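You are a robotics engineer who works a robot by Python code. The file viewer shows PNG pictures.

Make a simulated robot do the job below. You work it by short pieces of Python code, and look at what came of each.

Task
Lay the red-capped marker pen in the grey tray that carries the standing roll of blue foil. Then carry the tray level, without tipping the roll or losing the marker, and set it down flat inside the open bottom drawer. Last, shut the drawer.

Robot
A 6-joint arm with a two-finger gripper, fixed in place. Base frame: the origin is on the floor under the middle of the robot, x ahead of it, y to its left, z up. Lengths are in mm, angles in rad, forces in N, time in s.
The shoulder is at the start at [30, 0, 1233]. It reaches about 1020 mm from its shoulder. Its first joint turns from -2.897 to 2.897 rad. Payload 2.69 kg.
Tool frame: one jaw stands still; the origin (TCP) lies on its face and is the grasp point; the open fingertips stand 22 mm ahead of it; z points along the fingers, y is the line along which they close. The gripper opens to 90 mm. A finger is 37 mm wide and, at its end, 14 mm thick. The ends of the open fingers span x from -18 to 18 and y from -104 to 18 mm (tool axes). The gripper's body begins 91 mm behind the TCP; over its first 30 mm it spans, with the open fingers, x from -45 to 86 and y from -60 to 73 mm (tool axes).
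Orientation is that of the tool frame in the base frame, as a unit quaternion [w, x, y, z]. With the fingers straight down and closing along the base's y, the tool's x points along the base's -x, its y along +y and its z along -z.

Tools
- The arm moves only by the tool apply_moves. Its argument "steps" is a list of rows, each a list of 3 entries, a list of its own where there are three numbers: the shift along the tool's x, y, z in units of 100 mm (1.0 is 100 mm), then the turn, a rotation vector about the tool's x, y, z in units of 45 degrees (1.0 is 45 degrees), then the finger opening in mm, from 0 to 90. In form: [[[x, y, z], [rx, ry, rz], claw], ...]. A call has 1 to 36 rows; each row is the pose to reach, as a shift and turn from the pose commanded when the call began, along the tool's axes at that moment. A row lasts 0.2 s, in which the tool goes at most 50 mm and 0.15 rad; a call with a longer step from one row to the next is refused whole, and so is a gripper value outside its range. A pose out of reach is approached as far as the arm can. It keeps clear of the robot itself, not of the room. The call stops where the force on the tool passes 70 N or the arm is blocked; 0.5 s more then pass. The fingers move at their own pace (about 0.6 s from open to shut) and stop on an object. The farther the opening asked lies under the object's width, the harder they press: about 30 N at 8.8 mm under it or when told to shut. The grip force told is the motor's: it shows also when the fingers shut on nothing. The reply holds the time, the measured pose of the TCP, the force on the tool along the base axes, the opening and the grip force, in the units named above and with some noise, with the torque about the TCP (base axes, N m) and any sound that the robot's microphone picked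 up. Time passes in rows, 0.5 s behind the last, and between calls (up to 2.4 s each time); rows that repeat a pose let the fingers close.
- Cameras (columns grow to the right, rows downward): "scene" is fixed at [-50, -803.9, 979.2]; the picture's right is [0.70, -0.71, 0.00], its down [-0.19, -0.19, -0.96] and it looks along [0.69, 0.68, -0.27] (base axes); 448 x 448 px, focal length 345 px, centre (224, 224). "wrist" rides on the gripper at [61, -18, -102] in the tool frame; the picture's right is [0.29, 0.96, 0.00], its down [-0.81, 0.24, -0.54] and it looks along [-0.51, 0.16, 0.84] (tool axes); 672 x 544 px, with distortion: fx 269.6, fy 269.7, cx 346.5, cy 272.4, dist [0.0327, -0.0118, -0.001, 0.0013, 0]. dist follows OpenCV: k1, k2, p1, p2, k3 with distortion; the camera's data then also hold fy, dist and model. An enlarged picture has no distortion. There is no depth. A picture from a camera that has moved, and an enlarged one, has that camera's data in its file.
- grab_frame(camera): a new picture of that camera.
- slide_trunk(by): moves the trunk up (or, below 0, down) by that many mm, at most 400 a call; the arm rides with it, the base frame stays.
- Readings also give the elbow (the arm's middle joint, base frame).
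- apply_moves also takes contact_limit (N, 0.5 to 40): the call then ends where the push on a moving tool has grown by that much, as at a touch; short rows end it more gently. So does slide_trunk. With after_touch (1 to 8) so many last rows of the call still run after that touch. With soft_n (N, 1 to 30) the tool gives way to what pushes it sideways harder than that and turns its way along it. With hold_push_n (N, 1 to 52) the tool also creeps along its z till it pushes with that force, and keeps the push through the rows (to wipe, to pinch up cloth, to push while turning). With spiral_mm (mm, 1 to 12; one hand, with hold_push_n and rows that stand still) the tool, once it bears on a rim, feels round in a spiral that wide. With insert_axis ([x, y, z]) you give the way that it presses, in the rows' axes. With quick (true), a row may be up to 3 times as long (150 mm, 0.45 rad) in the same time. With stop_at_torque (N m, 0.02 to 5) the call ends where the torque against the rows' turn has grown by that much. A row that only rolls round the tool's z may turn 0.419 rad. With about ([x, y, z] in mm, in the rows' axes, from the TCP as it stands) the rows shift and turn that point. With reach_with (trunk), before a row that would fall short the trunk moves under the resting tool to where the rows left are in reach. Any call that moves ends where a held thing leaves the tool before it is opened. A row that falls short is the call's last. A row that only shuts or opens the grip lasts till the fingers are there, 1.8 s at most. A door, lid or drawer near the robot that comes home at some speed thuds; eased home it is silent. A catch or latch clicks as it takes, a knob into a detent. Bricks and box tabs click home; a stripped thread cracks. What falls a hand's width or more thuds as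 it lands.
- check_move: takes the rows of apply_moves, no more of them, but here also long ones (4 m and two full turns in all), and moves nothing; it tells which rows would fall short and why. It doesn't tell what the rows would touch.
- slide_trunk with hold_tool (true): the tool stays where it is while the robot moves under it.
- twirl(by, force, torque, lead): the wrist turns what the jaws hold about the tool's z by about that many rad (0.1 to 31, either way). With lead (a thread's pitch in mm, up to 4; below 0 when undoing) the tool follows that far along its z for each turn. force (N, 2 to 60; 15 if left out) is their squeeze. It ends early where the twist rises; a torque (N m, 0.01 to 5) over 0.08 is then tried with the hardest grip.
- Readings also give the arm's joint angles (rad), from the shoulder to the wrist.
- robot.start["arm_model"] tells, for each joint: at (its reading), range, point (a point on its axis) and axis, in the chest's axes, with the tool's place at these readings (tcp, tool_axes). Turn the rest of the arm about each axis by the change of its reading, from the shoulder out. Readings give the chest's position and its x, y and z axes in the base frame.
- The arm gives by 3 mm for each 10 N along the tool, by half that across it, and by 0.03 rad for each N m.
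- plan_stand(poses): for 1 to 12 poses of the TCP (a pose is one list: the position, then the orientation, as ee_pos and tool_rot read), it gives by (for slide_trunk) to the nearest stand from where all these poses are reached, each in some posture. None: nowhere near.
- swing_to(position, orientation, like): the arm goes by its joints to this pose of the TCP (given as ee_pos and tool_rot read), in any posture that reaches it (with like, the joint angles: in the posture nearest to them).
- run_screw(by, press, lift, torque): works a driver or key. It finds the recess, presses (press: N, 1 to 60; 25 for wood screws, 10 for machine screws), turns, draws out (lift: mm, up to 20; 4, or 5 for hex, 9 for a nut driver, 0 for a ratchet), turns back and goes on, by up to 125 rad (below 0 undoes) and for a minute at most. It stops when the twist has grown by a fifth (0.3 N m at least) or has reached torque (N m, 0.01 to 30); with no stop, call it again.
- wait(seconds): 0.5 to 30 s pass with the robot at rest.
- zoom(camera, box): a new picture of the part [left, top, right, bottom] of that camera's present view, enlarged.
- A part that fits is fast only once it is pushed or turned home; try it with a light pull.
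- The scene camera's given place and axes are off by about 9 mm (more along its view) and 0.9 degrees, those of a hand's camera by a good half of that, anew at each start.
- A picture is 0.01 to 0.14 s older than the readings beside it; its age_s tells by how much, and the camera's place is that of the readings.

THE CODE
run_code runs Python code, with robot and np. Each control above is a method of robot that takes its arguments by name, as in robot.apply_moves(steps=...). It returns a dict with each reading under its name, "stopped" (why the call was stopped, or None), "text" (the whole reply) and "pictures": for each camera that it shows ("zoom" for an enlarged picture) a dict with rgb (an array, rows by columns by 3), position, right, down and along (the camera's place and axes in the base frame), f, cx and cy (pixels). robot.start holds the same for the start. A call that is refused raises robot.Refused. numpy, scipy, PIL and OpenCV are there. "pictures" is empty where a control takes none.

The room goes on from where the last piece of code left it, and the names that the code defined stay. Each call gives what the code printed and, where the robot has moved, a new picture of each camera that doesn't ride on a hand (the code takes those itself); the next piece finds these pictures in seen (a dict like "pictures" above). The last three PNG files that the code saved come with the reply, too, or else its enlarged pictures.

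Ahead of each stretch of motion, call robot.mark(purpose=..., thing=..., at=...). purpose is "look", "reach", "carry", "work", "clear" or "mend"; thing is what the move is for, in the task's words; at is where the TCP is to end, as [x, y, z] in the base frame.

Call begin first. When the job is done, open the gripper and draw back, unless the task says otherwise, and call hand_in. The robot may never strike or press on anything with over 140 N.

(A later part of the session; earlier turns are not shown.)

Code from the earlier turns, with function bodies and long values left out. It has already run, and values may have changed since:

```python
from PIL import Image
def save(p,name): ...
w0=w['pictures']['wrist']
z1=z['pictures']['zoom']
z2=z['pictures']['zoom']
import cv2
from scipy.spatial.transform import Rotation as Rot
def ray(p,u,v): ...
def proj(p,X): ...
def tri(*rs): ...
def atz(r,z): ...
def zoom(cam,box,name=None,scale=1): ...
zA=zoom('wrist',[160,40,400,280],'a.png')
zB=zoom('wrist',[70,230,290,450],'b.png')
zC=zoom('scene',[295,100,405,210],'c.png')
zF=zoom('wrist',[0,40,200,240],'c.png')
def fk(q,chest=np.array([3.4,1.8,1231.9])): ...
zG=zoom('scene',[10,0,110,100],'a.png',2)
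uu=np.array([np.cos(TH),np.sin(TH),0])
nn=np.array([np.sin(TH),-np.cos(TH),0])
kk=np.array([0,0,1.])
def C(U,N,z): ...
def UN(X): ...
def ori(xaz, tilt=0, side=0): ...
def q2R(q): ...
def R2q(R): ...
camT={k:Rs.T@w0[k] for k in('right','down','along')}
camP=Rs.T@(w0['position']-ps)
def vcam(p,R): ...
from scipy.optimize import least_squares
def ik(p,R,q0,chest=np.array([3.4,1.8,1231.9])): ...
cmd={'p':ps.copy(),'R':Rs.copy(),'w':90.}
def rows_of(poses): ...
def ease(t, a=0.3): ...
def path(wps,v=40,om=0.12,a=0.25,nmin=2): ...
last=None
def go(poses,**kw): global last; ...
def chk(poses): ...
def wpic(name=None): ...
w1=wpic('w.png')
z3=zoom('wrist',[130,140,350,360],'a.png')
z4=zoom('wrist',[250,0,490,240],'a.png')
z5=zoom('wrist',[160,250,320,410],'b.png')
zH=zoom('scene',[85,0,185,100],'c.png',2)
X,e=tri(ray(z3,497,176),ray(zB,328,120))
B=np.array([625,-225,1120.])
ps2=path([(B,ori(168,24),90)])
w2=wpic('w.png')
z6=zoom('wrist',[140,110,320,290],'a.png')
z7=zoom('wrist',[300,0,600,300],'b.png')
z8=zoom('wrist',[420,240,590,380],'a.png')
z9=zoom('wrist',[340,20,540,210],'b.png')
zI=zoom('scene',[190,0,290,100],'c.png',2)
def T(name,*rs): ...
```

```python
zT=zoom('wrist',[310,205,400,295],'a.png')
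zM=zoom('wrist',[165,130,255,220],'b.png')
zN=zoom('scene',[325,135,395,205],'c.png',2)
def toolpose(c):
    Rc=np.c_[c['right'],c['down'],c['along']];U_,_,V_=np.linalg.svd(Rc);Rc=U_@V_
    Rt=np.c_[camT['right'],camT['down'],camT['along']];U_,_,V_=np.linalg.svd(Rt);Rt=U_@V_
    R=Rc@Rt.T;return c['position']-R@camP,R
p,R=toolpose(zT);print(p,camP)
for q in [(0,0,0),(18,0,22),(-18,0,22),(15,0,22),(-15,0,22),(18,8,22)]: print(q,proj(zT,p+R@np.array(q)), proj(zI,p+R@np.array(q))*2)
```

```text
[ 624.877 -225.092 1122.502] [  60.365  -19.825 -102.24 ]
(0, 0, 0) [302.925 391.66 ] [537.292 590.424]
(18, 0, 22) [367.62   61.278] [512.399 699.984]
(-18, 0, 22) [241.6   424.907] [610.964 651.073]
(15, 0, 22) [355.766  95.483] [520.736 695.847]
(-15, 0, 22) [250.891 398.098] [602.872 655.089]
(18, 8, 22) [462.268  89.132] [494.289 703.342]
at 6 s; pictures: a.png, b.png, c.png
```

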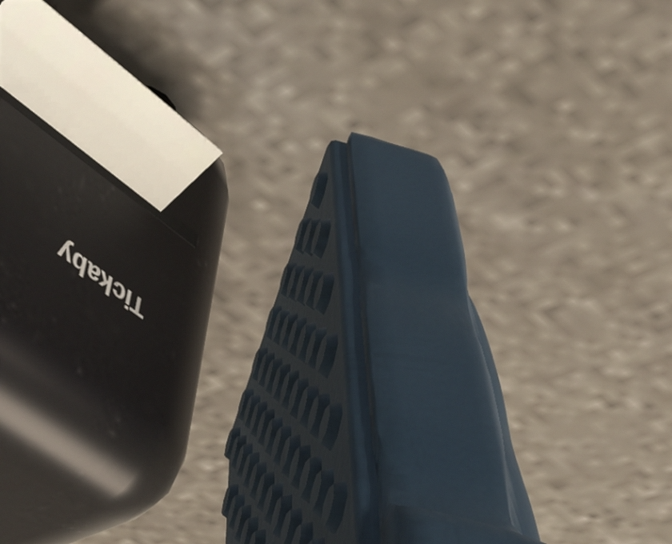

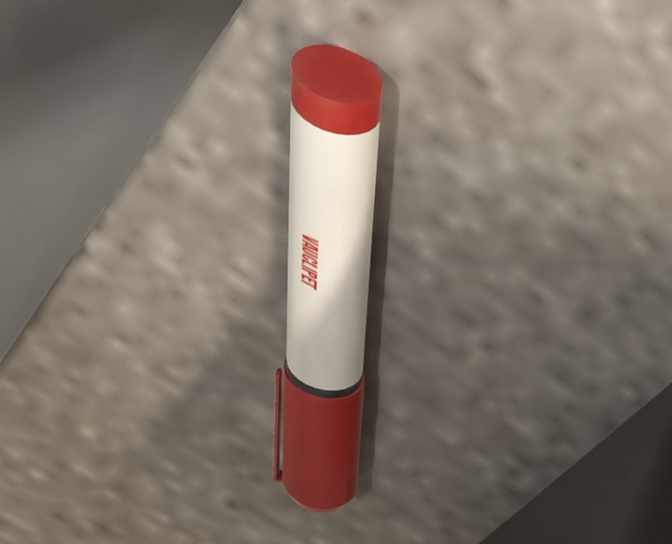

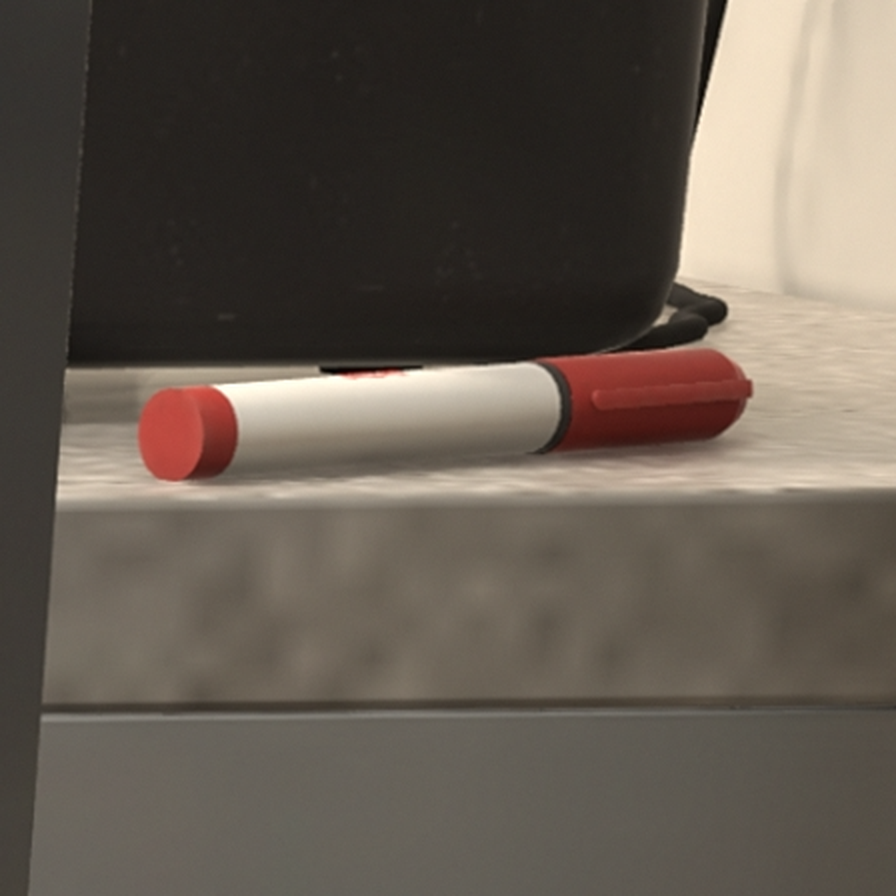

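```python
camP=np.array([61,-18.3,-102.])
def isS(c): return abs(c['position'][1]+803.9)<.1
cal=np.zeros(12)
def cc(c,x=None):
    x=cal if x is None else x
    d=x[:6] if isS(c) else x[6:12]
    Rc=np.c_[c['right'],c['down'],c['along']];R=Rc@Rot.from_rotvec(d[3:]).as_matrix()
    o={k:v for k,v in c.items() if k!='rgb'};o.update(position=c['position']+Rc@d[:3],right=R[:,0],down=R[:,1],along=R[:,2]);return o
def cr(c,u,v): return ray(cc(c),u,v)
obs={
'cfar':[(zB,533,413),(z8,601,161),(z1,81,339)],
'cnear':[(w1,123,45),(z1,66,428)],
'roll':[(z5,237,345),(z8,286,311),(z1,178,54)],
'stain':[(zB,305,367),(z5,551,217)],
'dno':[(zA,277,24),(z2,36,240)],'dni':[(zA,263,33),(z2,52,240)],
'dfo':[(z4,565,396),(z2,149,31)],'dfi':[(z4,553,401),(z2,159,31)],
'dfloor':[(z4,497,317),(z2,170,164),(z7,625,37)],
'butt':[(zM,337,73),(zN,171/2,434/2)],
'capline':[(zM,324,367),(zN,537/2,407/2)],
'lab1':[(z3,113,360),(zT,163,211),(z5,29,123)],'lab2':[(z3,135,339),(zT,222,153),(z5,61,95)],
}
tips=[(zG,w0,(443,677),(546,685)),(zH,w1,(524,649),(619,635)),(zI,w2,(497,666),(584,625))]
def BA(extra=None,verbose=True):
    global cal,PT
    names=list(obs);X0=np.array([tri(*[ray(*o) for o in obs[n]])[0] for n in names])
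    def f(x):
        res=list(x[:3]/np.array([5,5,8]))+list(x[3:6]/0.01)+list(x[6:9]/np.array([3,3,4]))+list(x[9:12]/0.006)+[(x[12]-14.5)/1.5,(x[13]-22)/1.,x[14]/0.7]
        X=dict(zip(names,x[15:].reshape(-1,3)))
        for n in names:
            for c,u,v in obs[n]:
                res+=list((proj(cc(c,x),X[n])-[u,v])/c['f']/(0.001 if isS(c) else 0.003))
        for c,w,a,b in tips:
            p,R=toolpose(w)
            for s,q in((1,a),(-1,b)): res+=list((proj(cc(c,x),p+R@np.array([s*x[12],x[14],x[13]]))-np.array(q)/2)/c['f']/0.0015)
        p,R=toolpose(zT);res+=list((proj(cc(zT,x),p+R@np.array([x[12],x[14],x[13]]))-[332,138])/zT['f']/0.005)
        res+=[(X['cfar'][2]-X['cnear'][2])/1,(X['stain'][2]-X['cnear'][2])/1.5,(X['dno'][2]-X['dfo'][2])/1,(X['dni'][2]-X['dfi'][2]),(X['butt'][2]-X['cnear'][2]-9.5)/1.5,(X['capline'][2]-X['butt'][2])]
        if extra: res+=extra(X)
        return np.array(res)
    r=least_squares(f,np.r_[np.zeros(12),14.5,22,0,X0.ravel()],x_scale='jac');cal=r.x[:12];PT=dict(zip(names,r.x[15:].reshape(-1,3)))
    cov=np.linalg.inv(r.jac.T@r.jac);sd=np.sqrt(np.diag(cov))
    print('cal',r.x[:15],'rms',np.sqrt((r.fun**2).mean()),'max',np.abs(r.fun).max())
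    if verbose:
        for i,n in enumerate(names): print(n,PT[n].round(1),UN(PT[n]).round(1),sd[15+3*i:18+3*i].round(1))
BA()
zc=PT['cnear'][2]
print('marker tip',atz(cr(zM,319,500),PT['butt'][2]),atz(cr(zM,319,490),PT['butt'][2]))
print('dia',np.linalg.norm(atz(cr(zM,289,200),PT['butt'][2])-atz(cr(zM,374,215),PT['butt'][2])), 93/2/zN['f']*((PT['butt']-zN['position'])@zN['along']))
for zr in (zc+20,zc+25,zc+30):
    print(zr)
    for c,qs in ((z3,[(160,38),(125,62),(105,95),(130,158),(290,286),(245,62),(330,137),(440,240),(515,320),(500,391)]),(z9,[(220,100),(150,167),(130,337),(285,535),(415,125),(500,315),(595,530)]),(zB,[(190,187),(260,246),(290,328),(160,295)])):
        print([UN(atz(cr(c,*q),zr))[:2].round().tolist() for q in qs])
print('roll base',[UN(atz(cr(z9,*q),zc+8)).round().tolist() for q in [(312,460),(340,420),(380,390),(430,379),(480,393),(503,425)]])
print('roll top',[UN(atz(cr(z8,*q),PT['roll'][2]-4)).round().tolist() for q in [(101,303),(200,233),(330,212),(484,268),(400,342),(250,364)]])
```

```text
cal [ 6.035  2.555  6.93  -0.001 -0.002  0.008  0.307 -3.292 -1.561 -0.005
 -0.003  0.002 15.238 21.579  0.069] rms 0.444208275509471 max 1.486196503466087
cfar [932.6 191.3 870. ] [787.4 535.2 870. ] [2.4 2.7 1.6]
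cnear [ 508.9 -230.8  870.4] [189.3 525.7 870.4] [1.5 1.7 1.4]
roll [ 741.1  -95.5 1074.4] [ 448.2  597.9 1074.4] [1.4 1.3 1.3]
stain [920.4  -7.  870.4] [636.7 664.7 870.4] [3.6 2.5 2. ]
dno [297.7 -19.6 422.1] [193.4 227.1 422.1] [2.2 2.9 2.5]
dni [309.2 -32.6 422.5] [192.2 244.4 422.5] [2.2 2.9 2.5]
dfo [718.9 398.3 422. ] [786.7 237.7 422. ] [3.3 4.4 2.6]
dfi [729.8 385.6 422.4] [785.2 254.4 422.4] [3.3 4.4 2.6]
dfloor [711.5 350.2 187.2] [747.1 266.  187.2] [3.4 4.6 4.3]
butt [ 728.1 -422.   880.6] [205.1 816.2 880.6] [1.8 1.6 1.5]
capline [ 810.  -455.   880.9] [238.5 897.9 880.9] [2.1 1.7 1.6]
lab1 [ 828.7 -266.   931.8] [387.  779.5 931.8] [3.6 1.9 2.8]
lab2 [ 816.1 -253.3  921.3] [387.4 761.6 921.3] [3.4 1.8 2.8]
marker tip [ 858.654 -474.278  880.631] [ 854.687 -472.807  880.631]
dia 19.170423473424883 17.240848885772238
890.4371580504743
[[280.0, 576.0], [276.0, 604.0], [280.0, 632.0], [309.0, 658.0], [425.0, 660.0], [312.0, 550.0], [365.0, 546.0], [452.0, 543.0], [531.0, 547.0], [585.0, 607.0]]
[[281.0, 585.0], [282.0, 612.0], [323.0, 654.0], [447.0, 657.0], [325.0, 543.0], [400.0, 544.0], [526.0, 545.0]]
[[450.0, 548.0], [511.0, 552.0], [583.0, 604.0], [509.0, 661.0]]
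895.4371580504743
[[280.0, 572.0], [277.0, 600.0], [280.0, 627.0], [309.0, 653.0], [423.0, 654.0], [312.0, 546.0], [364.0, 542.0], [449.0, 540.0], [528.0, 544.0], [580.0, 602.0]]
[[280.0, 584.0], [281.0, 611.0], [321.0, 652.0], [443.0, 655.0], [323.0, 543.0], [397.0, 544.0], [520.0, 545.0]]
[[449.0, 542.0], [509.0, 545.0], [580.0, 597.0], [507.0, 652.0]]
900.4371580504743
[[281.0, 568.0], [277.0, 595.0], [281.0, 622.0], [309.0, 648.0], [421.0, 649.0], [312.0, 542.0], [363.0, 539.0], [447.0, 536.0], [524.0, 540.0], [576.0, 597.0]]
[[279.0, 583.0], [279.0, 610.0], [319.0, 650.0], [439.0, 653.0], [321.0, 543.0], [394.0, 543.0], [515.0, 545.0]]
[[448.0, 535.0], [507.0, 539.0], [577.0, 590.0], [505.0, 644.0]]
roll base [[425.0, 630.0, 878.0], [413.0, 611.0, 878.0], [410.0, 592.0, 878.0], [418.0, 574.0, 878.0], [436.0, 561.0, 878.0], [457.0, 559.0, 878.0]]
roll top [[433.0, 634.0, 1070.0], [411.0, 601.0, 1070.0], [416.0, 577.0, 1070.0], [454.0, 559.0, 1070.0], [485.0, 583.0, 1070.0], [484.0, 618.0, 1070.0]]
at 6 s; pictures: none, as the robot has not moved
```

```python
def toolray(c,w,u,v):
    p,R=toolpose(w);o,d=cr(c,u/2,v/2);return R.T@(o-p),R.T@d
for nm,a,b,c in [('box bottom',(193,167),(242,151),(188,202)),('box left',(142,82),(186,68),(124,125)),('pivot',(469,262),(524,200),(490,183)),('mj tip low',(570,570),(690,528),(725,529)),('mj tip r',(683,574),(790,505),(828,470)),('fj shoulder',(392,493),(443,457),(384,467))]:
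    print(nm,tri(toolray(zG,w0,*a),toolray(zH,w1,*b),toolray(zI,w2,*c)))
print('printer',UN(atz(cr(z6,485,229),880)),UN(atz(cr(z6,316,357),880)),UN(atz(cr(z6,425,412),985)),UN(atz(cr(z6,252,510),985)))
print('post',UN(atz(cr(zF,453,158),0)),UN(atz(cr(zF,440,173),0)))
from scipy.optimize import minimize
def sd_tray(P,U0=281,U1=578,N0=545,N1=652,r=36):
    c=np.array([(U0+U1)/2,(N0+N1)/2]);h=np.array([(U1-U0)/2-r,(N1-N0)/2-r]);q=np.abs(P-c)-h
    return r-(np.linalg.norm(np.maximum(q,0),axis=-1)+np.minimum(q.max(-1),0))
def clear(x,L=140,rr=9.3):
    d=np.array([np.cos(x[2]),np.sin(x[2])]);e=np.array([-d[1],d[0]])
    P=np.array([x[:2]+s*d+t*e for s in np.linspace(-L/2,L/2,57) for t in(-rr,0,rr)])
    return min(sd_tray(P).min(),(np.linalg.norm(P-[448.5,597.7],axis=1)-39).min())
for a in(0.5,-0.5):
    r=min((minimize(lambda x:-clear(x),[355+np.random.randn()*3,598+np.random.randn()*3,a],method='Nelder-Mead') for _ in range(8)),key=lambda r:r.fun);print(r.x,np.degrees(r.x[2]),-r.fun)
def ortho(c,z,U0,U1,N0,N1,s=2.5,grid=20):
    c2=cc(c);Us=np.arange(U0,U1,1/s);Ns=np.arange(N0,N1,1/s);UU,NN=np.meshgrid(Us,Ns)
    X=UU[...,None]*uu+NN[...,None]*nn+z*kk;m=proj(c2,X)
    im=cv2.remap(np.asarray(c['rgb']).astype('uint8'),(m[0]-.5).astype('f4'),(m[1]-.5).astype('f4'),cv2.INTER_CUBIC)
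    for U in range(int(np.ceil(U0/grid))*grid,U1,grid):
        cv2.putText(im,str(U),(int((U-U0)*s)-12,12),0,0.4,(255,255,0),1)
        for N in range(int(np.ceil(N0/grid))*grid,N1,grid):
            cv2.circle(im,(int((U-U0)*s),int((N-N0)*s)),1,(0,255,0),-1);cv2.putText(im,str(N),(0,int((N-N0)*s)+4),0,0.4,(255,255,0),1)
    return im
Image.fromarray(np.vstack([ortho(z9,893.5,255,605,520,680),ortho(z3,893.5,255,605,520,680)])).save('a.png')
```

```text
box bottom (array([  72.229,  -14.266, -103.877]), [0.4, 0.8, 0.4])
box left (array([  82.288,  -14.486, -122.881]), [0.5, 0.7, 0.2])
pivot (array([ 12.493, -47.957, -83.524]), [0.6, 0.5, 0.7])
mj tip low (array([ 12.697, -94.494,   2.828]), [0.8, 0.7, 0.3])
mj tip r (array([-18.306, -98.558,   0.734]), [0.9, 1.1, 0.8])
fj shoulder (array([ 15.655,  21.725, -32.293]), [0.7, 0.9, 0.5])
printer [301.964 800.793 880.   ] [294.673 960.326 880.   ] [308.774 807.688 985.   ] [299.734 959.4   985.   ]
post [ 27.768 711.716   0.   ] [ 31.242 742.617   0.   ]
[352.537 602.217   0.538] 30.837921216324613 5.9153869537034325
[352.066 594.761  -0.545] -31.202207882205748 5.542134500017994
at 6 s; pictures: a.png
```

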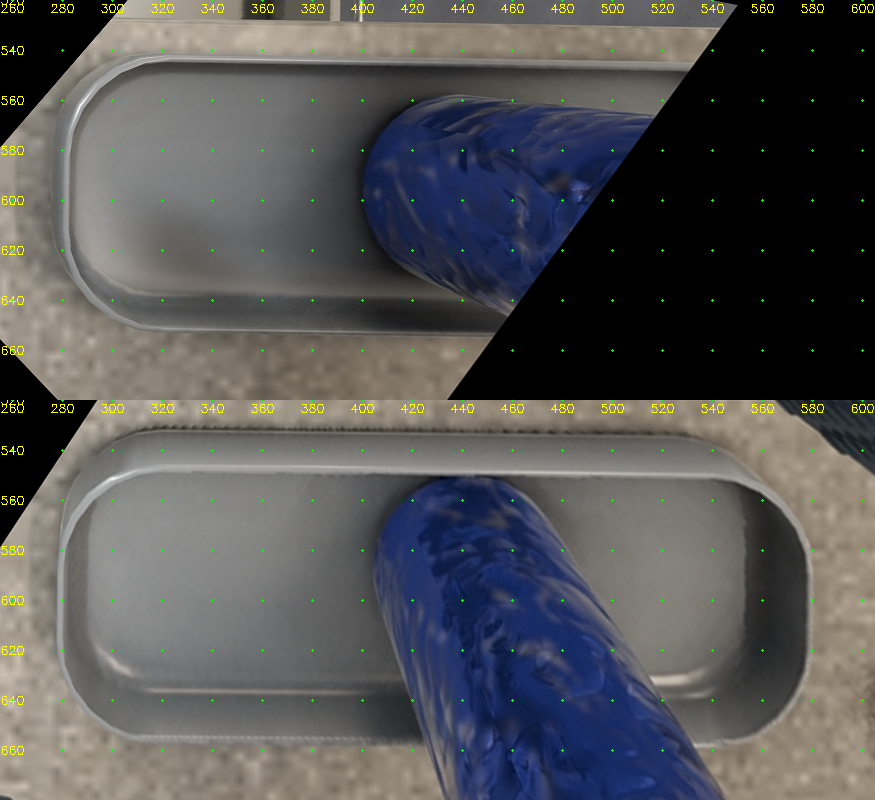

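```python
def atU(r,U):
    o,d=r;return o+d*(U-o@uu)/(d@uu)
def atN(r,N):
    o,d=r;return o+d*(N-o@nn)/(d@nn)
print('printer top',UN(atU(cr(zC,240,66),315)),UN(atU(cr(zC,45,100),330)),UN(atU(cr(zC,351,90),315)),UN(atU(cr(zC,240,258),305)))
zJ=zoom('wrist',[0,150,200,350],'a.png')
zK=zoom('scene',[225,0,300,75],'b.png',2)
im=np.asarray(zJ['rgb']).astype(float);Image.fromarray((255*(im/255)**0.6).astype('uint8')).save('a.png')
im=np.asarray(zK['rgb']).astype(float);Image.fromarray((255*(im/255)**0.55).astype('uint8')).resize((896,896),Image.LANCZOS).save('b.png')
for nm,a,b,c in [('body low corner +x+y',(362,272),(393,218),(305,215)),('body corner +x-y',(432,222),(478,150),(432,130)),('body corner -x-y',(592,250),(636,140),(601,82)),('disc',(300,248),(315,198),(230,204)),('mj pad heel',(528,432),(618,392),(626,385)),('fj root',(367,312),(398,260),(318,261))]:
    print(nm,tri(toolray(zG,w0,*a),toolray(zH,w1,*b),toolray(zI,w2,*c)))
```

```text
printer top [ 315.     884.219 1001.919] [330.    765.605 982.443] [315.    956.507 986.83 ] [305.    891.394 883.063]
body low corner +x+y (array([ 16.311,  19.317, -92.578]), [0.1, 0.8, 0.7])
body corner +x-y (array([ 15.28 , -34.888, -97.401]), [1.5, 1.0, 0.8])
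body corner -x-y (array([-22.672, -52.905, -93.67 ]), [1.6, 1.9, 0.5])
disc (array([  28.403,   34.173, -100.811]), [1.1, 1.6, 1.1])
mj pad heel (array([ 13.891, -76.761, -33.788]), [1.3, 0.7, 0.7])
fj root (array([ 16.303,  20.581, -82.168]), [0.3, 0.7, 0.6])
at 6 s; pictures: a.png, b.png
```

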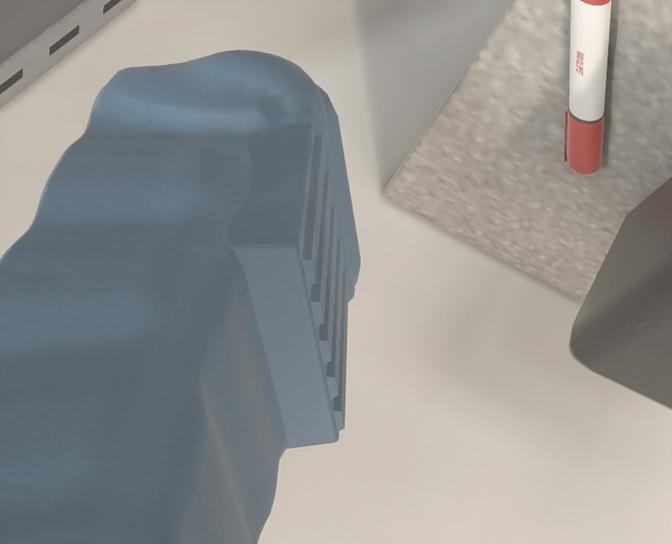

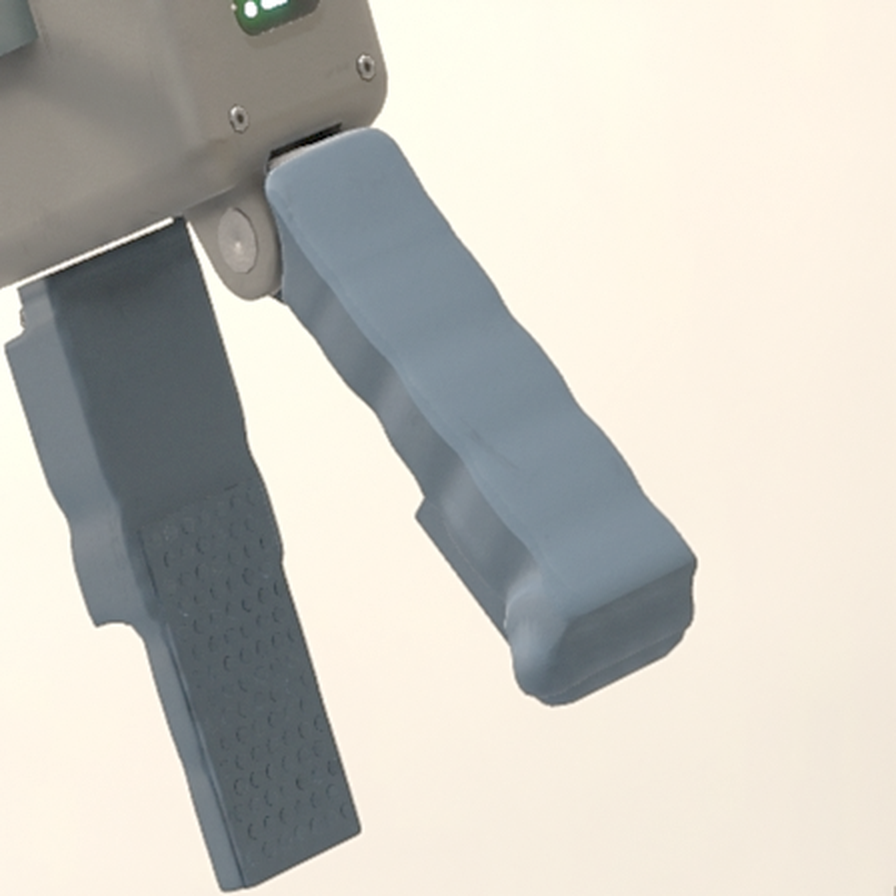

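```python
mb=PT['butt'].copy();mt=np.array([857.5,-473.8,880.6]);md=(mt-mb);md[2]=0;md/=np.linalg.norm(md);print(np.degrees(np.arctan2(md[1],md[0])))
my=np.array([-md[1],md[0],0])
Rm=ori(158.2,30)
G=mb+62*md+12*my;G[2]=899
PG=G-28*md+np.array([0,0,62.]);print(G,PG)
ps3=path([(PG,Rm,34)]);chk(ps3+[(G,Rm,34)])
print(ik(G,Rm,last['joint angles']))
robot.mark(purpose='reach',thing='red-capped marker pen',at=G.round().tolist())
r=go(ps3)
w3=wpic('w.png');z10=zoom('wrist',[190,90,450,350],'a.png')
zL=zoom('scene',[305,85,405,185])
def gam(c,name,g=0.6,s=2):
    im=np.asarray(c['rgb']).astype(float);I=Image.fromarray((255*(im/255)**g).astype('uint8'));I.resize((I.width*s,I.height*s),Image.LANCZOS).save(name)
gam(zL,'b.png')
```

```text
-21.836008427637022
[ 790.143 -433.882  899.   ] [ 764.152 -423.468  961.   ]
11 every row is in reach
(array([ 0.542,  1.445,  0.   ,  0.612,  0.146,  0.573, -0.264]), np.float64(5.186638907277305e-13))
t: 7.8
ee_pos: [768.0, -423.9, 961.9]
tool_rot: [0.251, 0.181, 0.95, -0.046]
contact_force: [-0.8, -0.2, 0.9]
ft_torque: [0.04, 0.02, 0.03]
width: 34.8
gripper_force: 0.1
joint angles: [0.545, 1.199, 0.0, 0.946, 0.185, 0.489, -0.311]
elbow: [364.0, -205.6, 1342.5]
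joints allow a turn about the tool's z of: [3.316, -2.618]
trunk travel left (down, up): [-301.0, 239.0]
chest position: [4.7, -2.4, 1232.4]
chest axes: [[1.0, 0.0, -0.004], [0.0, 1.0, 0.0022], [0.004, -0.0022, 1.0]]
stopped None err [ 3.848 -0.432  0.9  ] [0.006 0.006 0.005] UN [231.524 846.116 961.9  ]
at 8 s; pictures: scene, w.png, a.png, b.png
```

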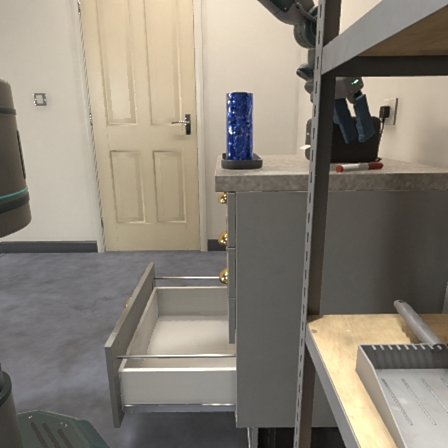

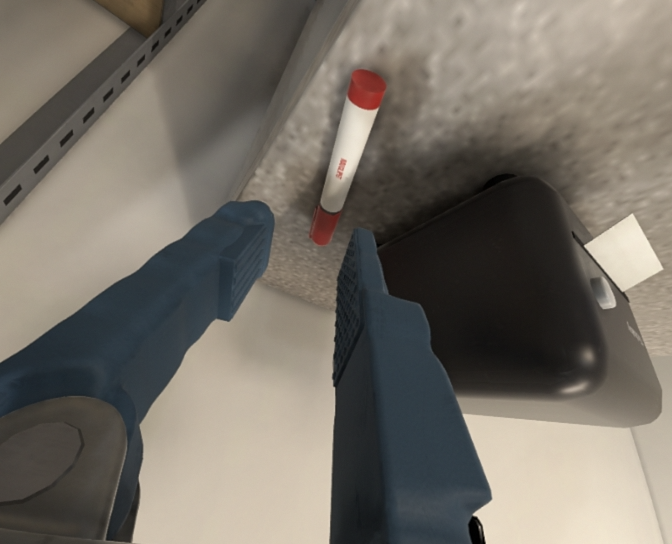

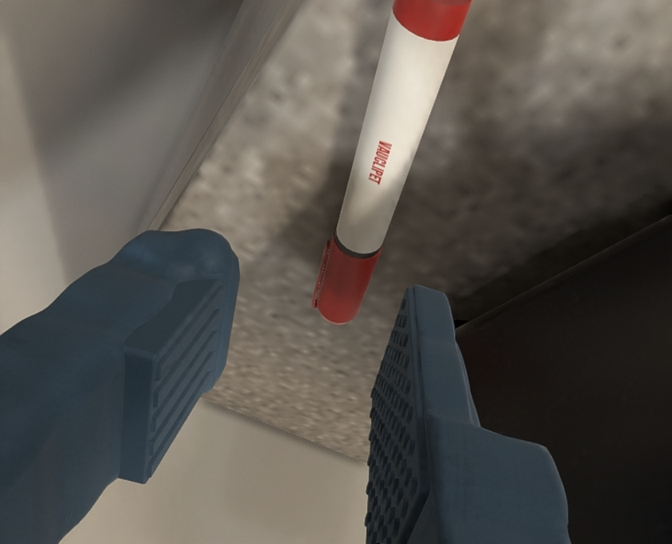

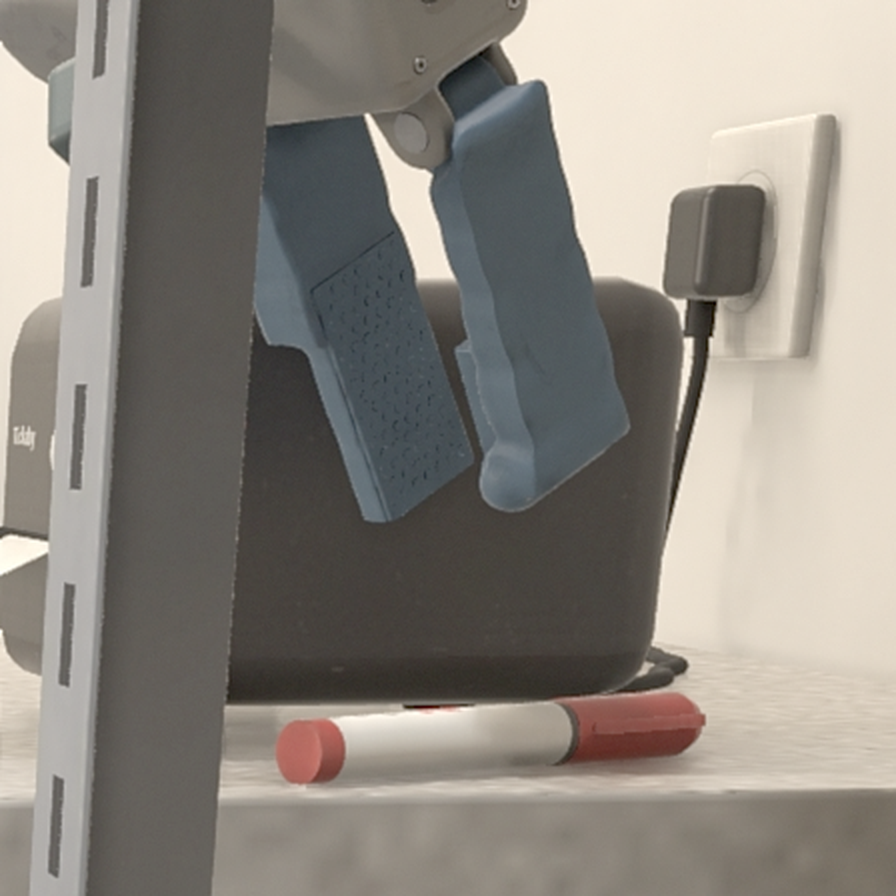

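```python
z11=zoom('wrist',[320,55,420,135],'a.png')
z12=zoom('wrist',[200,185,350,335]);gam(z12,'b.png',0.6,1)
def wtool(c,u,v,x):
    p,R=toolpose(c);o,d=cr(c,u,v);o=R.T@(o-p);d=R.T@d;return o+d*(x-o[0])/d[0]
for x in (12,13,14):
    print(x,'open90 heel',wtool(zJ,300,245,x),wtool(zJ,338,441,-x),'toe',wtool(zJ,311,123,x),'tip',wtool(zJ,245,50,x+2))
    print(x,'open35 heel',wtool(z10,153,362,x),wtool(z10,146,482,-x),'toe',wtool(z10,215,281,x),'tip',wtool(z10,200,229,x+2),wtool(z10,238,262,x))
print('pivot',wtool(w3,30,460,12.5))
tips.append((zL,w3,(391,520),(473,461)))
for q in [(510,511),(481,485),(629,428),(456,348)]:
    o,d=toolray(zL,w3,*q);print(q,[ (o+d*(x-o[0])/d[0]).round(1).tolist() for x in (17,14,-16)])
```

```text
12 open90 heel [ 12.    -75.324 -31.794] [-12.    -72.683 -35.257] toe [ 12.    -91.957  -5.682] tip [  14.    -108.086    6.212]
12 open35 heel [ 12.    -40.745 -27.936] [-12.    -39.845 -29.017] toe [ 12.    -39.691   3.716] tip [ 14.    -48.142  22.558] [ 12.    -37.801  15.39 ]
13 open90 heel [ 13.    -74.253 -33.122] [-13.    -73.384 -34.391] toe [ 13.    -90.57   -7.506] tip [  15.    -106.324    4.08 ]
13 open35 heel [ 13.    -40.333 -29.337] [-13.    -40.116 -28.069] toe [ 13.    -39.299   1.713] tip [ 15.    -47.567  20.103] [ 13.    -37.445  13.164]
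14 open90 heel [ 14.    -73.182 -34.449] [-14.    -74.084 -33.525] toe [ 14.    -89.182  -9.331] tip [  16.    -104.563    1.948]
14 open35 heel [ 14.    -39.92  -30.738] [-14.    -40.388 -27.122] toe [ 14.    -38.906  -0.291] tip [ 16.    -46.991  17.648] [ 14.    -37.088  10.939]
pivot [ 12.5   -48.19  -84.147]
(510, 511) [[17.0, -47.6, 15.6], [14.0, -44.0, 17.5], [-16.0, -8.3, 37.1]]
(481, 485) [[17.0, -40.7, 8.5], [14.0, -37.0, 10.4], [-16.0, -0.9, 29.5]]
(629, 428) [[17.0, -93.7, -8.4], [14.0, -90.4, -6.6], [-16.0, -57.3, 11.5]]
(456, 348) [[17.0, -47.3, -29.6], [14.0, -43.8, -27.9], [-16.0, -8.0, -11.1]]
at 8 s; pictures: a.png, b.png
```

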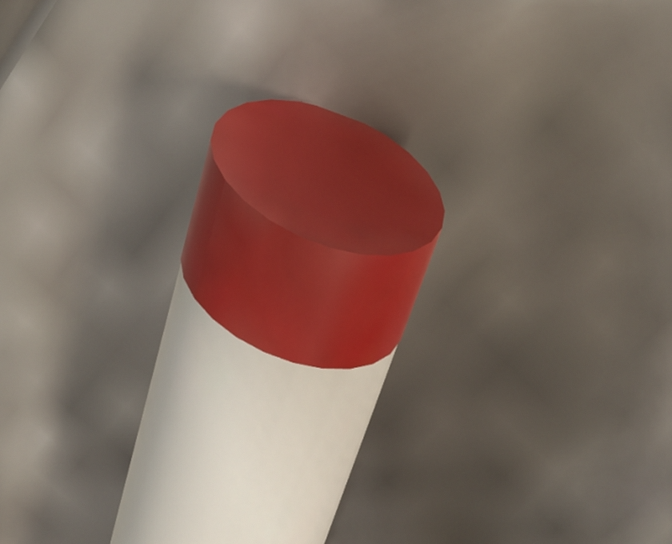

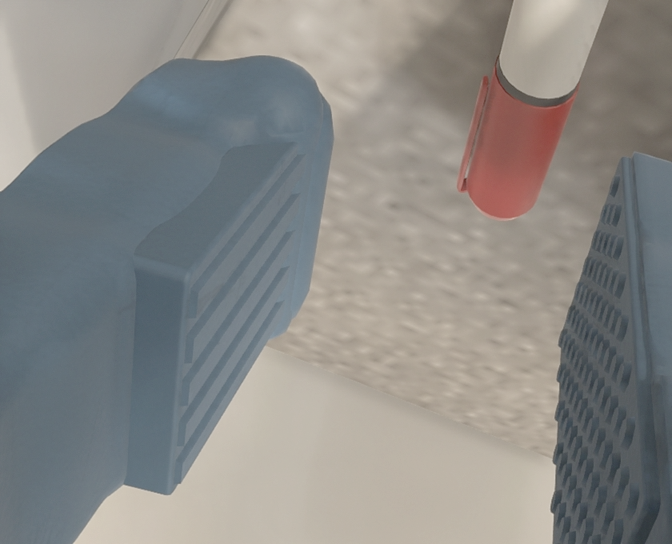

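```python
obs['butt'].append((z11,328,177))
obs['capline'].append((z12,537,75))
obs['lab1'].append((w3,664,269));obs['lab2'].append((w3,632,213.5)) if False else None
obs['lab1'].pop()
BA()
for c in (w3,z10,z11,z12): print(toolpose(c)[0],Rot.from_matrix(toolpose(c)[1]@Rm.T).as_rotvec())
zm=PT['butt'][2]
print('tip',atz(cr(z12,503,207),zm),'edges',atz(cr(z11,181,265),zm),atz(cr(z11,397,346),zm))
a=cr(z11,181,265)[1];b=cr(z11,397,346)[1];print('dia',np.arccos(a@b)*np.linalg.norm(PT['butt']+9*md-cc(z11)['position']))
```

```text
cal [ 7.176  1.675  8.943 -0.001 -0.004  0.008 -0.062 -3.703 -1.14  -0.008
  0.001  0.002 15.202 21.542  0.078] rms 0.4531741193546271 max 1.4743635809824718
cfar [933.  193.5 870.3] [789.2 534.  870.3] [2.2 2.2 1.4]
cnear [ 510.  -229.3  870.7] [191.2 525.5 870.7] [1.1 1.3 1.2]
roll [ 741.4  -94.7 1074.3] [ 448.9  597.5 1074.3] [1.3 1.2 1.2]
stain [921.   -5.  870.5] [638.5 663.8 870.5] [3.5 2.  1.9]
dno [299.2 -17.2 421.6] [196.3 226.5 421.6] [1.5 2.1 2.2]
dni [310.8 -30.1 422. ] [195.1 243.8 422. ] [1.6 2.1 2.2]
dfo [720.  401.5 421.6] [789.8 236.3 421.6] [2.9 3.6 2.4]
dfi [730.9 388.7 421.9] [788.3 253.  421.9] [2.9 3.5 2.4]
dfloor [712.3 353.  187. ] [749.6 264.6 187. ] [3.1 3.9 4.1]
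butt [ 728.8 -420.5  881. ] [206.6 815.6 881. ] [1.1 0.9 1.3]
capline [ 811.5 -453.2  881.3] [240.8 897.7 881.3] [1.5 1.  1.3]
lab1 [ 830.8 -265.2  930.6] [389.1 780.5 930.6] [3.1 1.8 2.5]
lab2 [ 818.1 -252.4  920.1] [389.4 762.5 920.1] [2.9 1.7 2.5]
[ 766.627 -424.255  964.737] [0.008 0.004 0.002]
[ 766.627 -424.255  964.737] [0.008 0.004 0.002]
[ 766.627 -424.255  964.737] [0.008 0.004 0.002]
[ 766.627 -424.255  964.737] [0.008 0.004 0.002]
tip [ 860.74  -470.606  880.979] edges [ 734.107 -431.478  880.979] [ 740.603 -415.815  880.979]
dia 16.894477865417308
at 8 s; pictures: none, as the robot has not moved
```

```python
def ori2(xaz,tilt,lean):
    a=np.radians(xaz);x=np.array([np.cos(a),np.sin(a),0])
    return Rot.from_rotvec(-np.radians(lean)*x).as_matrix()@ori(xaz,tilt)
mb=PT['butt'].copy();a=np.radians(-21.4);md=np.array([np.cos(a),np.sin(a),0]);my=np.array([-md[1],md[0],0])
Rm=ori2(158.4,31,5);print(Rm[:,2]@my, Rm[:,1])
off=np.array([3.0,-0.6,2.0])
G=mb+72*md+8.8*my;G[2]=870.7-(Rm@np.array([15.2,0,21.8]))[2];print('touch z',G)
G1=G+np.array([0,0,9.])-off
p4=path([(G1+np.array([0,0,18.])-3*md,Rm,29),(G1,Rm,28)],v=16,a=0.3);chk(p4+[(G-off,Rm,28)])
robot.mark(purpose='reach',thing='red-capped marker pen',at=G.round().tolist())
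r=go(p4)
w4=wpic('w.png');print(toolpose(w4)[0])
zO=zoom('scene',[325,125,395,195]);gam(zO,'b.png')
```

```text
0.0729087792256882 [0.367 0.926 0.087]
touch z [ 799.028 -438.542  897.114]
8 every row is in reach
t: 10.3
ee_pos: [796.8, -437.2, 904.1]
tool_rot: [0.271, 0.191, 0.943, -0.009]
contact_force: [-0.1, -0.6, -0.5]
ft_torque: [-0.01, -0.02, 0.01]
width: 28.8
gripper_force: 0.1
joint angles: [0.564, 1.445, 0.0, 0.592, 0.304, 0.6, -0.374]
elbow: [375.1, -220.4, 1244.0]
joints allow a turn about the tool's z of: [3.316, -2.618]
trunk travel left (down, up): [-301.0, 239.0]
chest position: [4.7, -2.5, 1232.4]
chest axes: [[1.0, 0.0, -0.004], [0.0, 1.0, 0.0022], [0.004, -0.0022, 1.0]]
stopped None err [ 0.772  0.742 -0.014] [-0.001 -0.002  0.001] UN [242.068 876.035 904.1  ]
[ 796.205 -439.448  904.382]
at 10 s; pictures: scene, w.png, b.png
```

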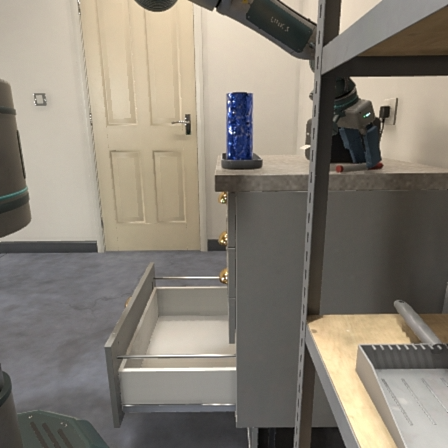

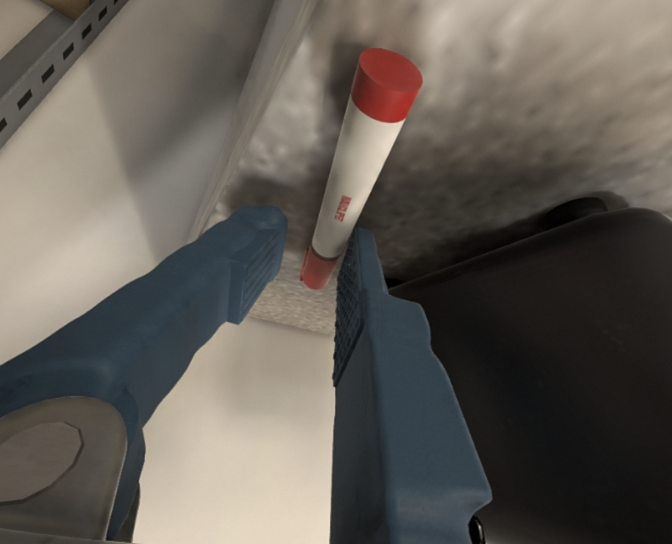

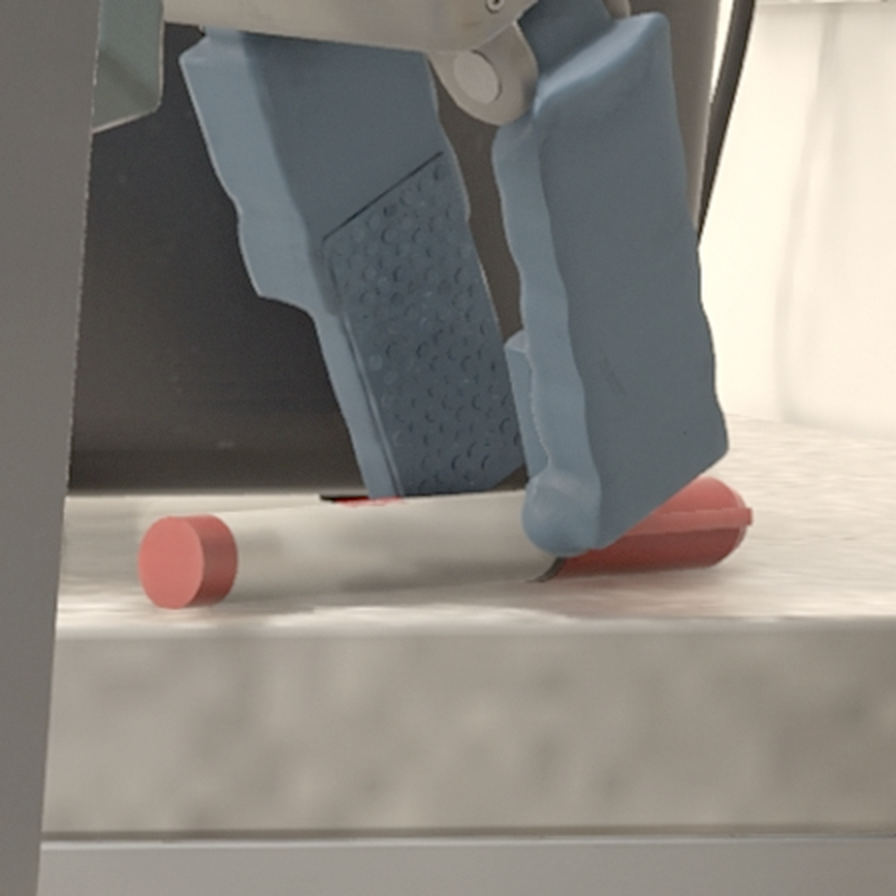

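```python
z13=zoom('wrist',[330,35,450,132],'a.png')
z14=zoom('wrist',[260,190,390,295]);gam(z14,'b.png',0.7,1)
```

```text
at 10 s; pictures: a.png, b.png
```

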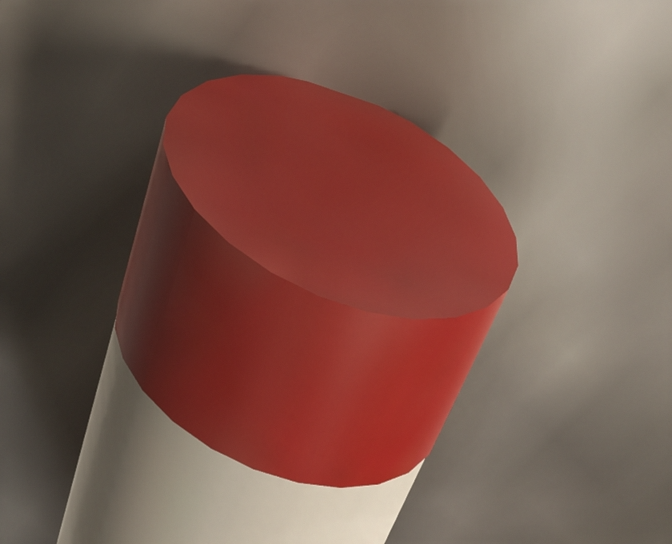

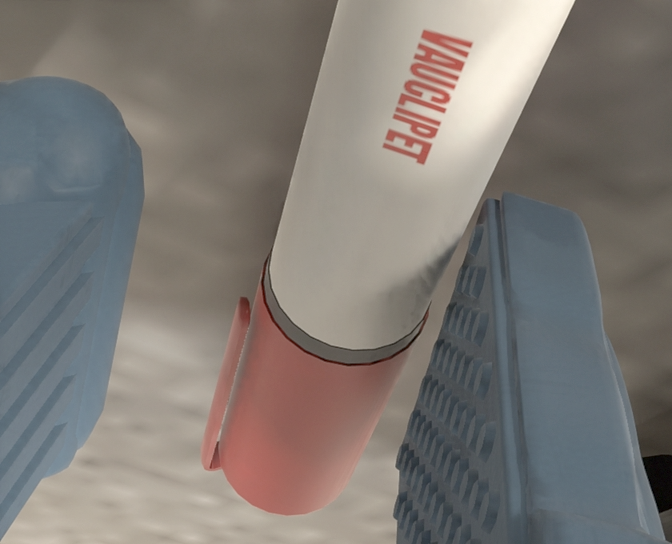

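```python
obs['butt'].append((z13,341,197));obs['capline'].append((z14,350,283))
BA(verbose=False);print(PT['butt'],PT['capline'])
p,R=toolpose(w4);corner=p+R@np.array([15.2,0,21.6]);print('corner',corner)
d=PT['capline']-PT['butt'];d/=np.linalg.norm(d);print('az',np.degrees(np.arctan2(d[1],d[0])),'lateral',(corner-PT['butt'])@np.cross(kk,d))
gap=(corner-PT['butt'])@np.cross(kk,d)-8.6
sh=-np.clip(gap-0.8,-1,2)*my
c0=cmd['p'].copy()
poses=[(c0+sh*min(1,i/3)+np.array([0,0,-1.5*i]),Rm,28) for i in range(1,8)]
r=go(poses,contact_limit=2.5)
w5=wpic();print(toolpose(w5)[0])
zO=zoom('scene',[325,125,395,195]);gam(zO,'b.png')
```

```text
cal [ 8.396  1.5    7.869 -0.003 -0.006  0.009  0.283 -2.461 -0.63  -0.002
  0.001  0.001 14.991 22.18   0.396] rms 0.688251226989437 max 2.9409694856461654
[ 729.011 -420.495  879.227] [ 812.05  -452.961  879.074]
corner [ 795.31  -436.577  878.141]
az -21.353878359758465 lateral 9.16370501962892
t: 12.4
ee_pos: [798.1, -436.3, 895.7]
tool_rot: [0.271, 0.191, 0.943, -0.01]
contact_force: [0.6, 0.1, 1.1]
ft_torque: [-0.01, 0.02, 0.0]
width: 28.8
gripper_force: 0.2
joint angles: [0.562, 1.466, 0.0, 0.567, 0.302, 0.602, -0.368]
elbow: [375.6, -217.0, 1238.7]
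joints allow a turn about the tool's z of: [3.316, -2.618]
trunk travel left (down, up): [-301.0, 239.0]
chest position: [4.6, -2.5, 1232.3]
chest axes: [[1.0, -0.0001, -0.0039], [0.0001, 1.0, 0.0023], [0.0039, -0.0023, 1.0]]
stopped in row 7: the force on the tool changed by as much as was asked; the commanded pose now lies on the row's line, as far along as the tool got
stopped stopped in row 7: the force on the tool changed by as much as was asked; the commanded pose now lies on the row's line, as far along as the tool got err [0. 0. 0.] [0. 0. 0.] UN [243.619 876.339 895.7  ]
[ 798.865 -436.583  897.675]
at 12 s; pictures: scene, b.png
```

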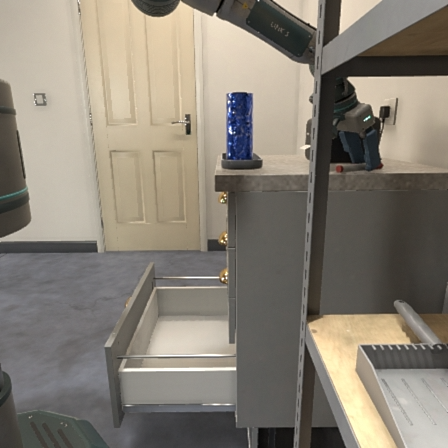

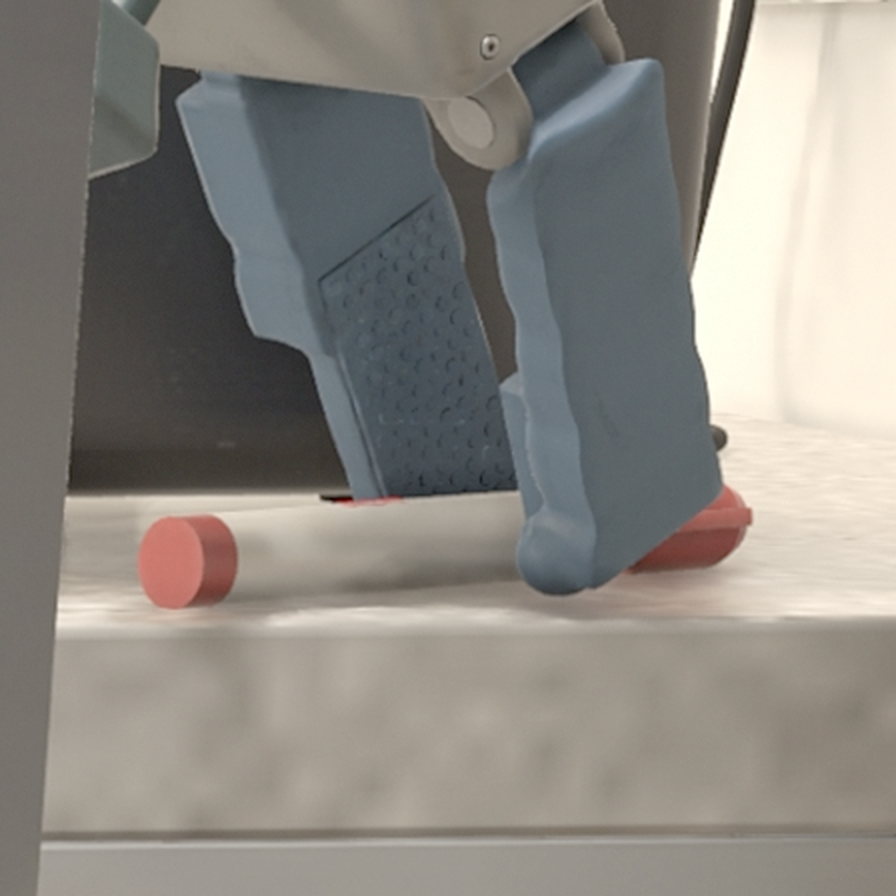

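```python
cmd['p']=c0+sh+np.array([0,0,-8.]);cmd['R']=Rm.copy()
r=go([(cmd['p'],Rm,w) for w in (22,17,13,13)])
w6=wpic('w.png')
z15=zoom('wrist',[260,190,390,295]);gam(z15,'a.png',0.7,1)
zO=zoom('scene',[325,125,395,195]);gam(zO,'b.png')
```

```text
t: 13.8
ee_pos: [798.2, -436.6, 895.7]
tool_rot: [0.269, 0.193, 0.944, -0.005]
contact_force: [-0.1, -0.3, 1.0]
mean force: [-0.06, 0.19, 1.1]
ft_torque: [-0.01, -0.01, -0.03]
width: 15.4
gripper_force: 7.3
joint angles: [0.565, 1.473, 0.0, 0.55, 0.311, 0.618, -0.372]
elbow: [371.9, -214.7, 1232.9]
joints allow a turn about the tool's z of: [3.316, -2.618]
trunk travel left (down, up): [-301.0, 239.0]
chest position: [4.6, -2.5, 1232.3]
chest axes: [[1.0, -0.0001, -0.0039], [0.0001, 1.0, 0.0023], [0.0039, -0.0023, 1.0]]
stopped None err [ 2.086  1.122 -0.414] [0.008 0.001 0.   ] UN [243.474 876.62  895.7  ]
at 14 s; pictures: scene, w.png, a.png, b.png
```

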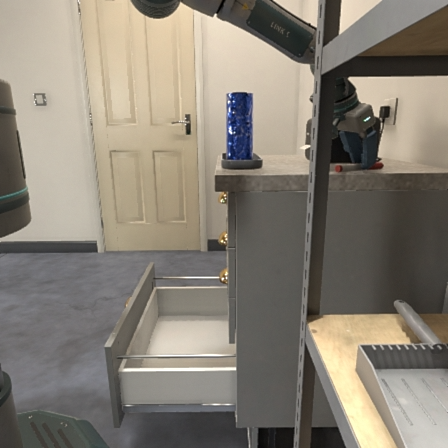

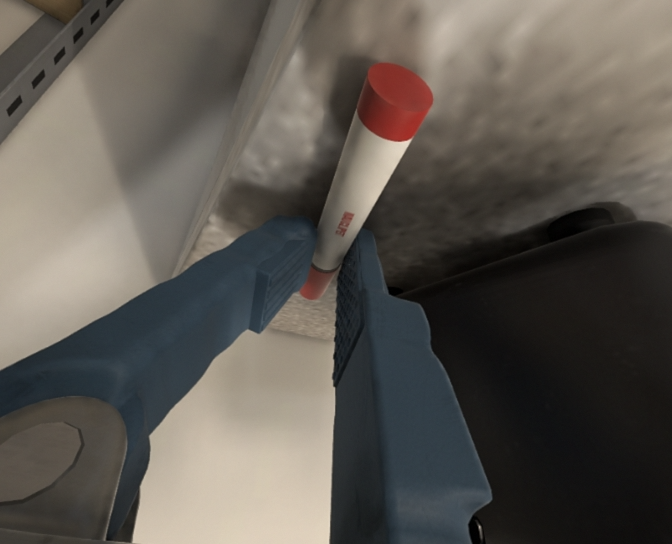

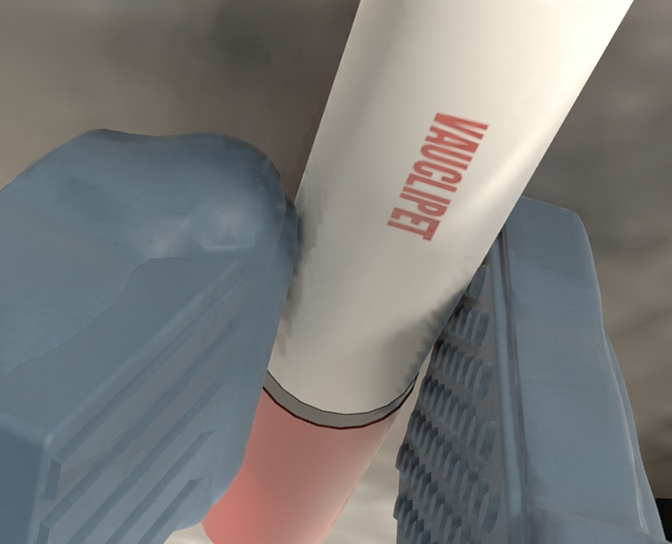

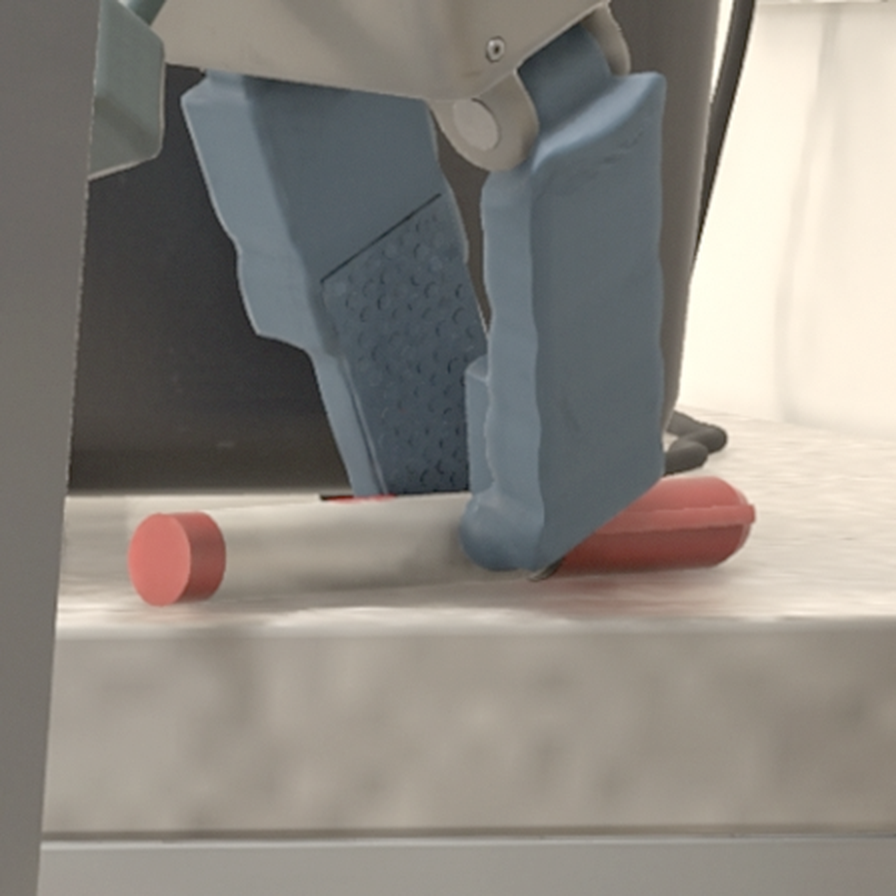

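```python
Rp=ori2(197,31,5)
H=C(338,600,936)
p5=path([(C(238,862,928),Rm,13),(C(250,750,950),ori2(172,31,5),13),(H,Rp,13)],v=32,a=0.25);chk(p5)
robot.mark(purpose='carry',thing='red-capped marker pen',at=C(354,595,901).round().tolist())
r=go(p5)
w7=wpic('w.png');print(toolpose(w7)[0])
zP=zoom('scene',[195,95,285,185]);gam(zP,'b.png',0.8)
```

```text
14 every row is in reach
t: 17.5
ee_pos: [666.7, -175.5, 936.7]
tool_rot: [0.259, -0.131, 0.953, 0.082]
contact_force: [-0.3, 1.2, -0.2]
ft_torque: [0.01, -0.01, -0.01]
width: 15.4
gripper_force: 7.6
joint angles: [0.412, 0.918, 0.0, 1.702, 1.269, 0.424, -1.847]
elbow: [346.2, -137.5, 1445.5]
joints allow a turn about the tool's z of: [4.712, -1.222]
trunk travel left (down, up): [-301.0, 239.0]
chest position: [2.9, -1.2, 1231.9]
chest axes: [[1.0, 0.0, -0.0035], [0.0, 1.0, 0.0013], [0.0035, -0.0013, 1.0]]
stopped None err [0.912 0.483 0.7  ] [ 0.002 -0.002  0.001] UN [338.982 600.317 936.7  ]
[ 665.645 -176.774  937.156]
at 18 s; pictures: scene, w.png, b.png
```

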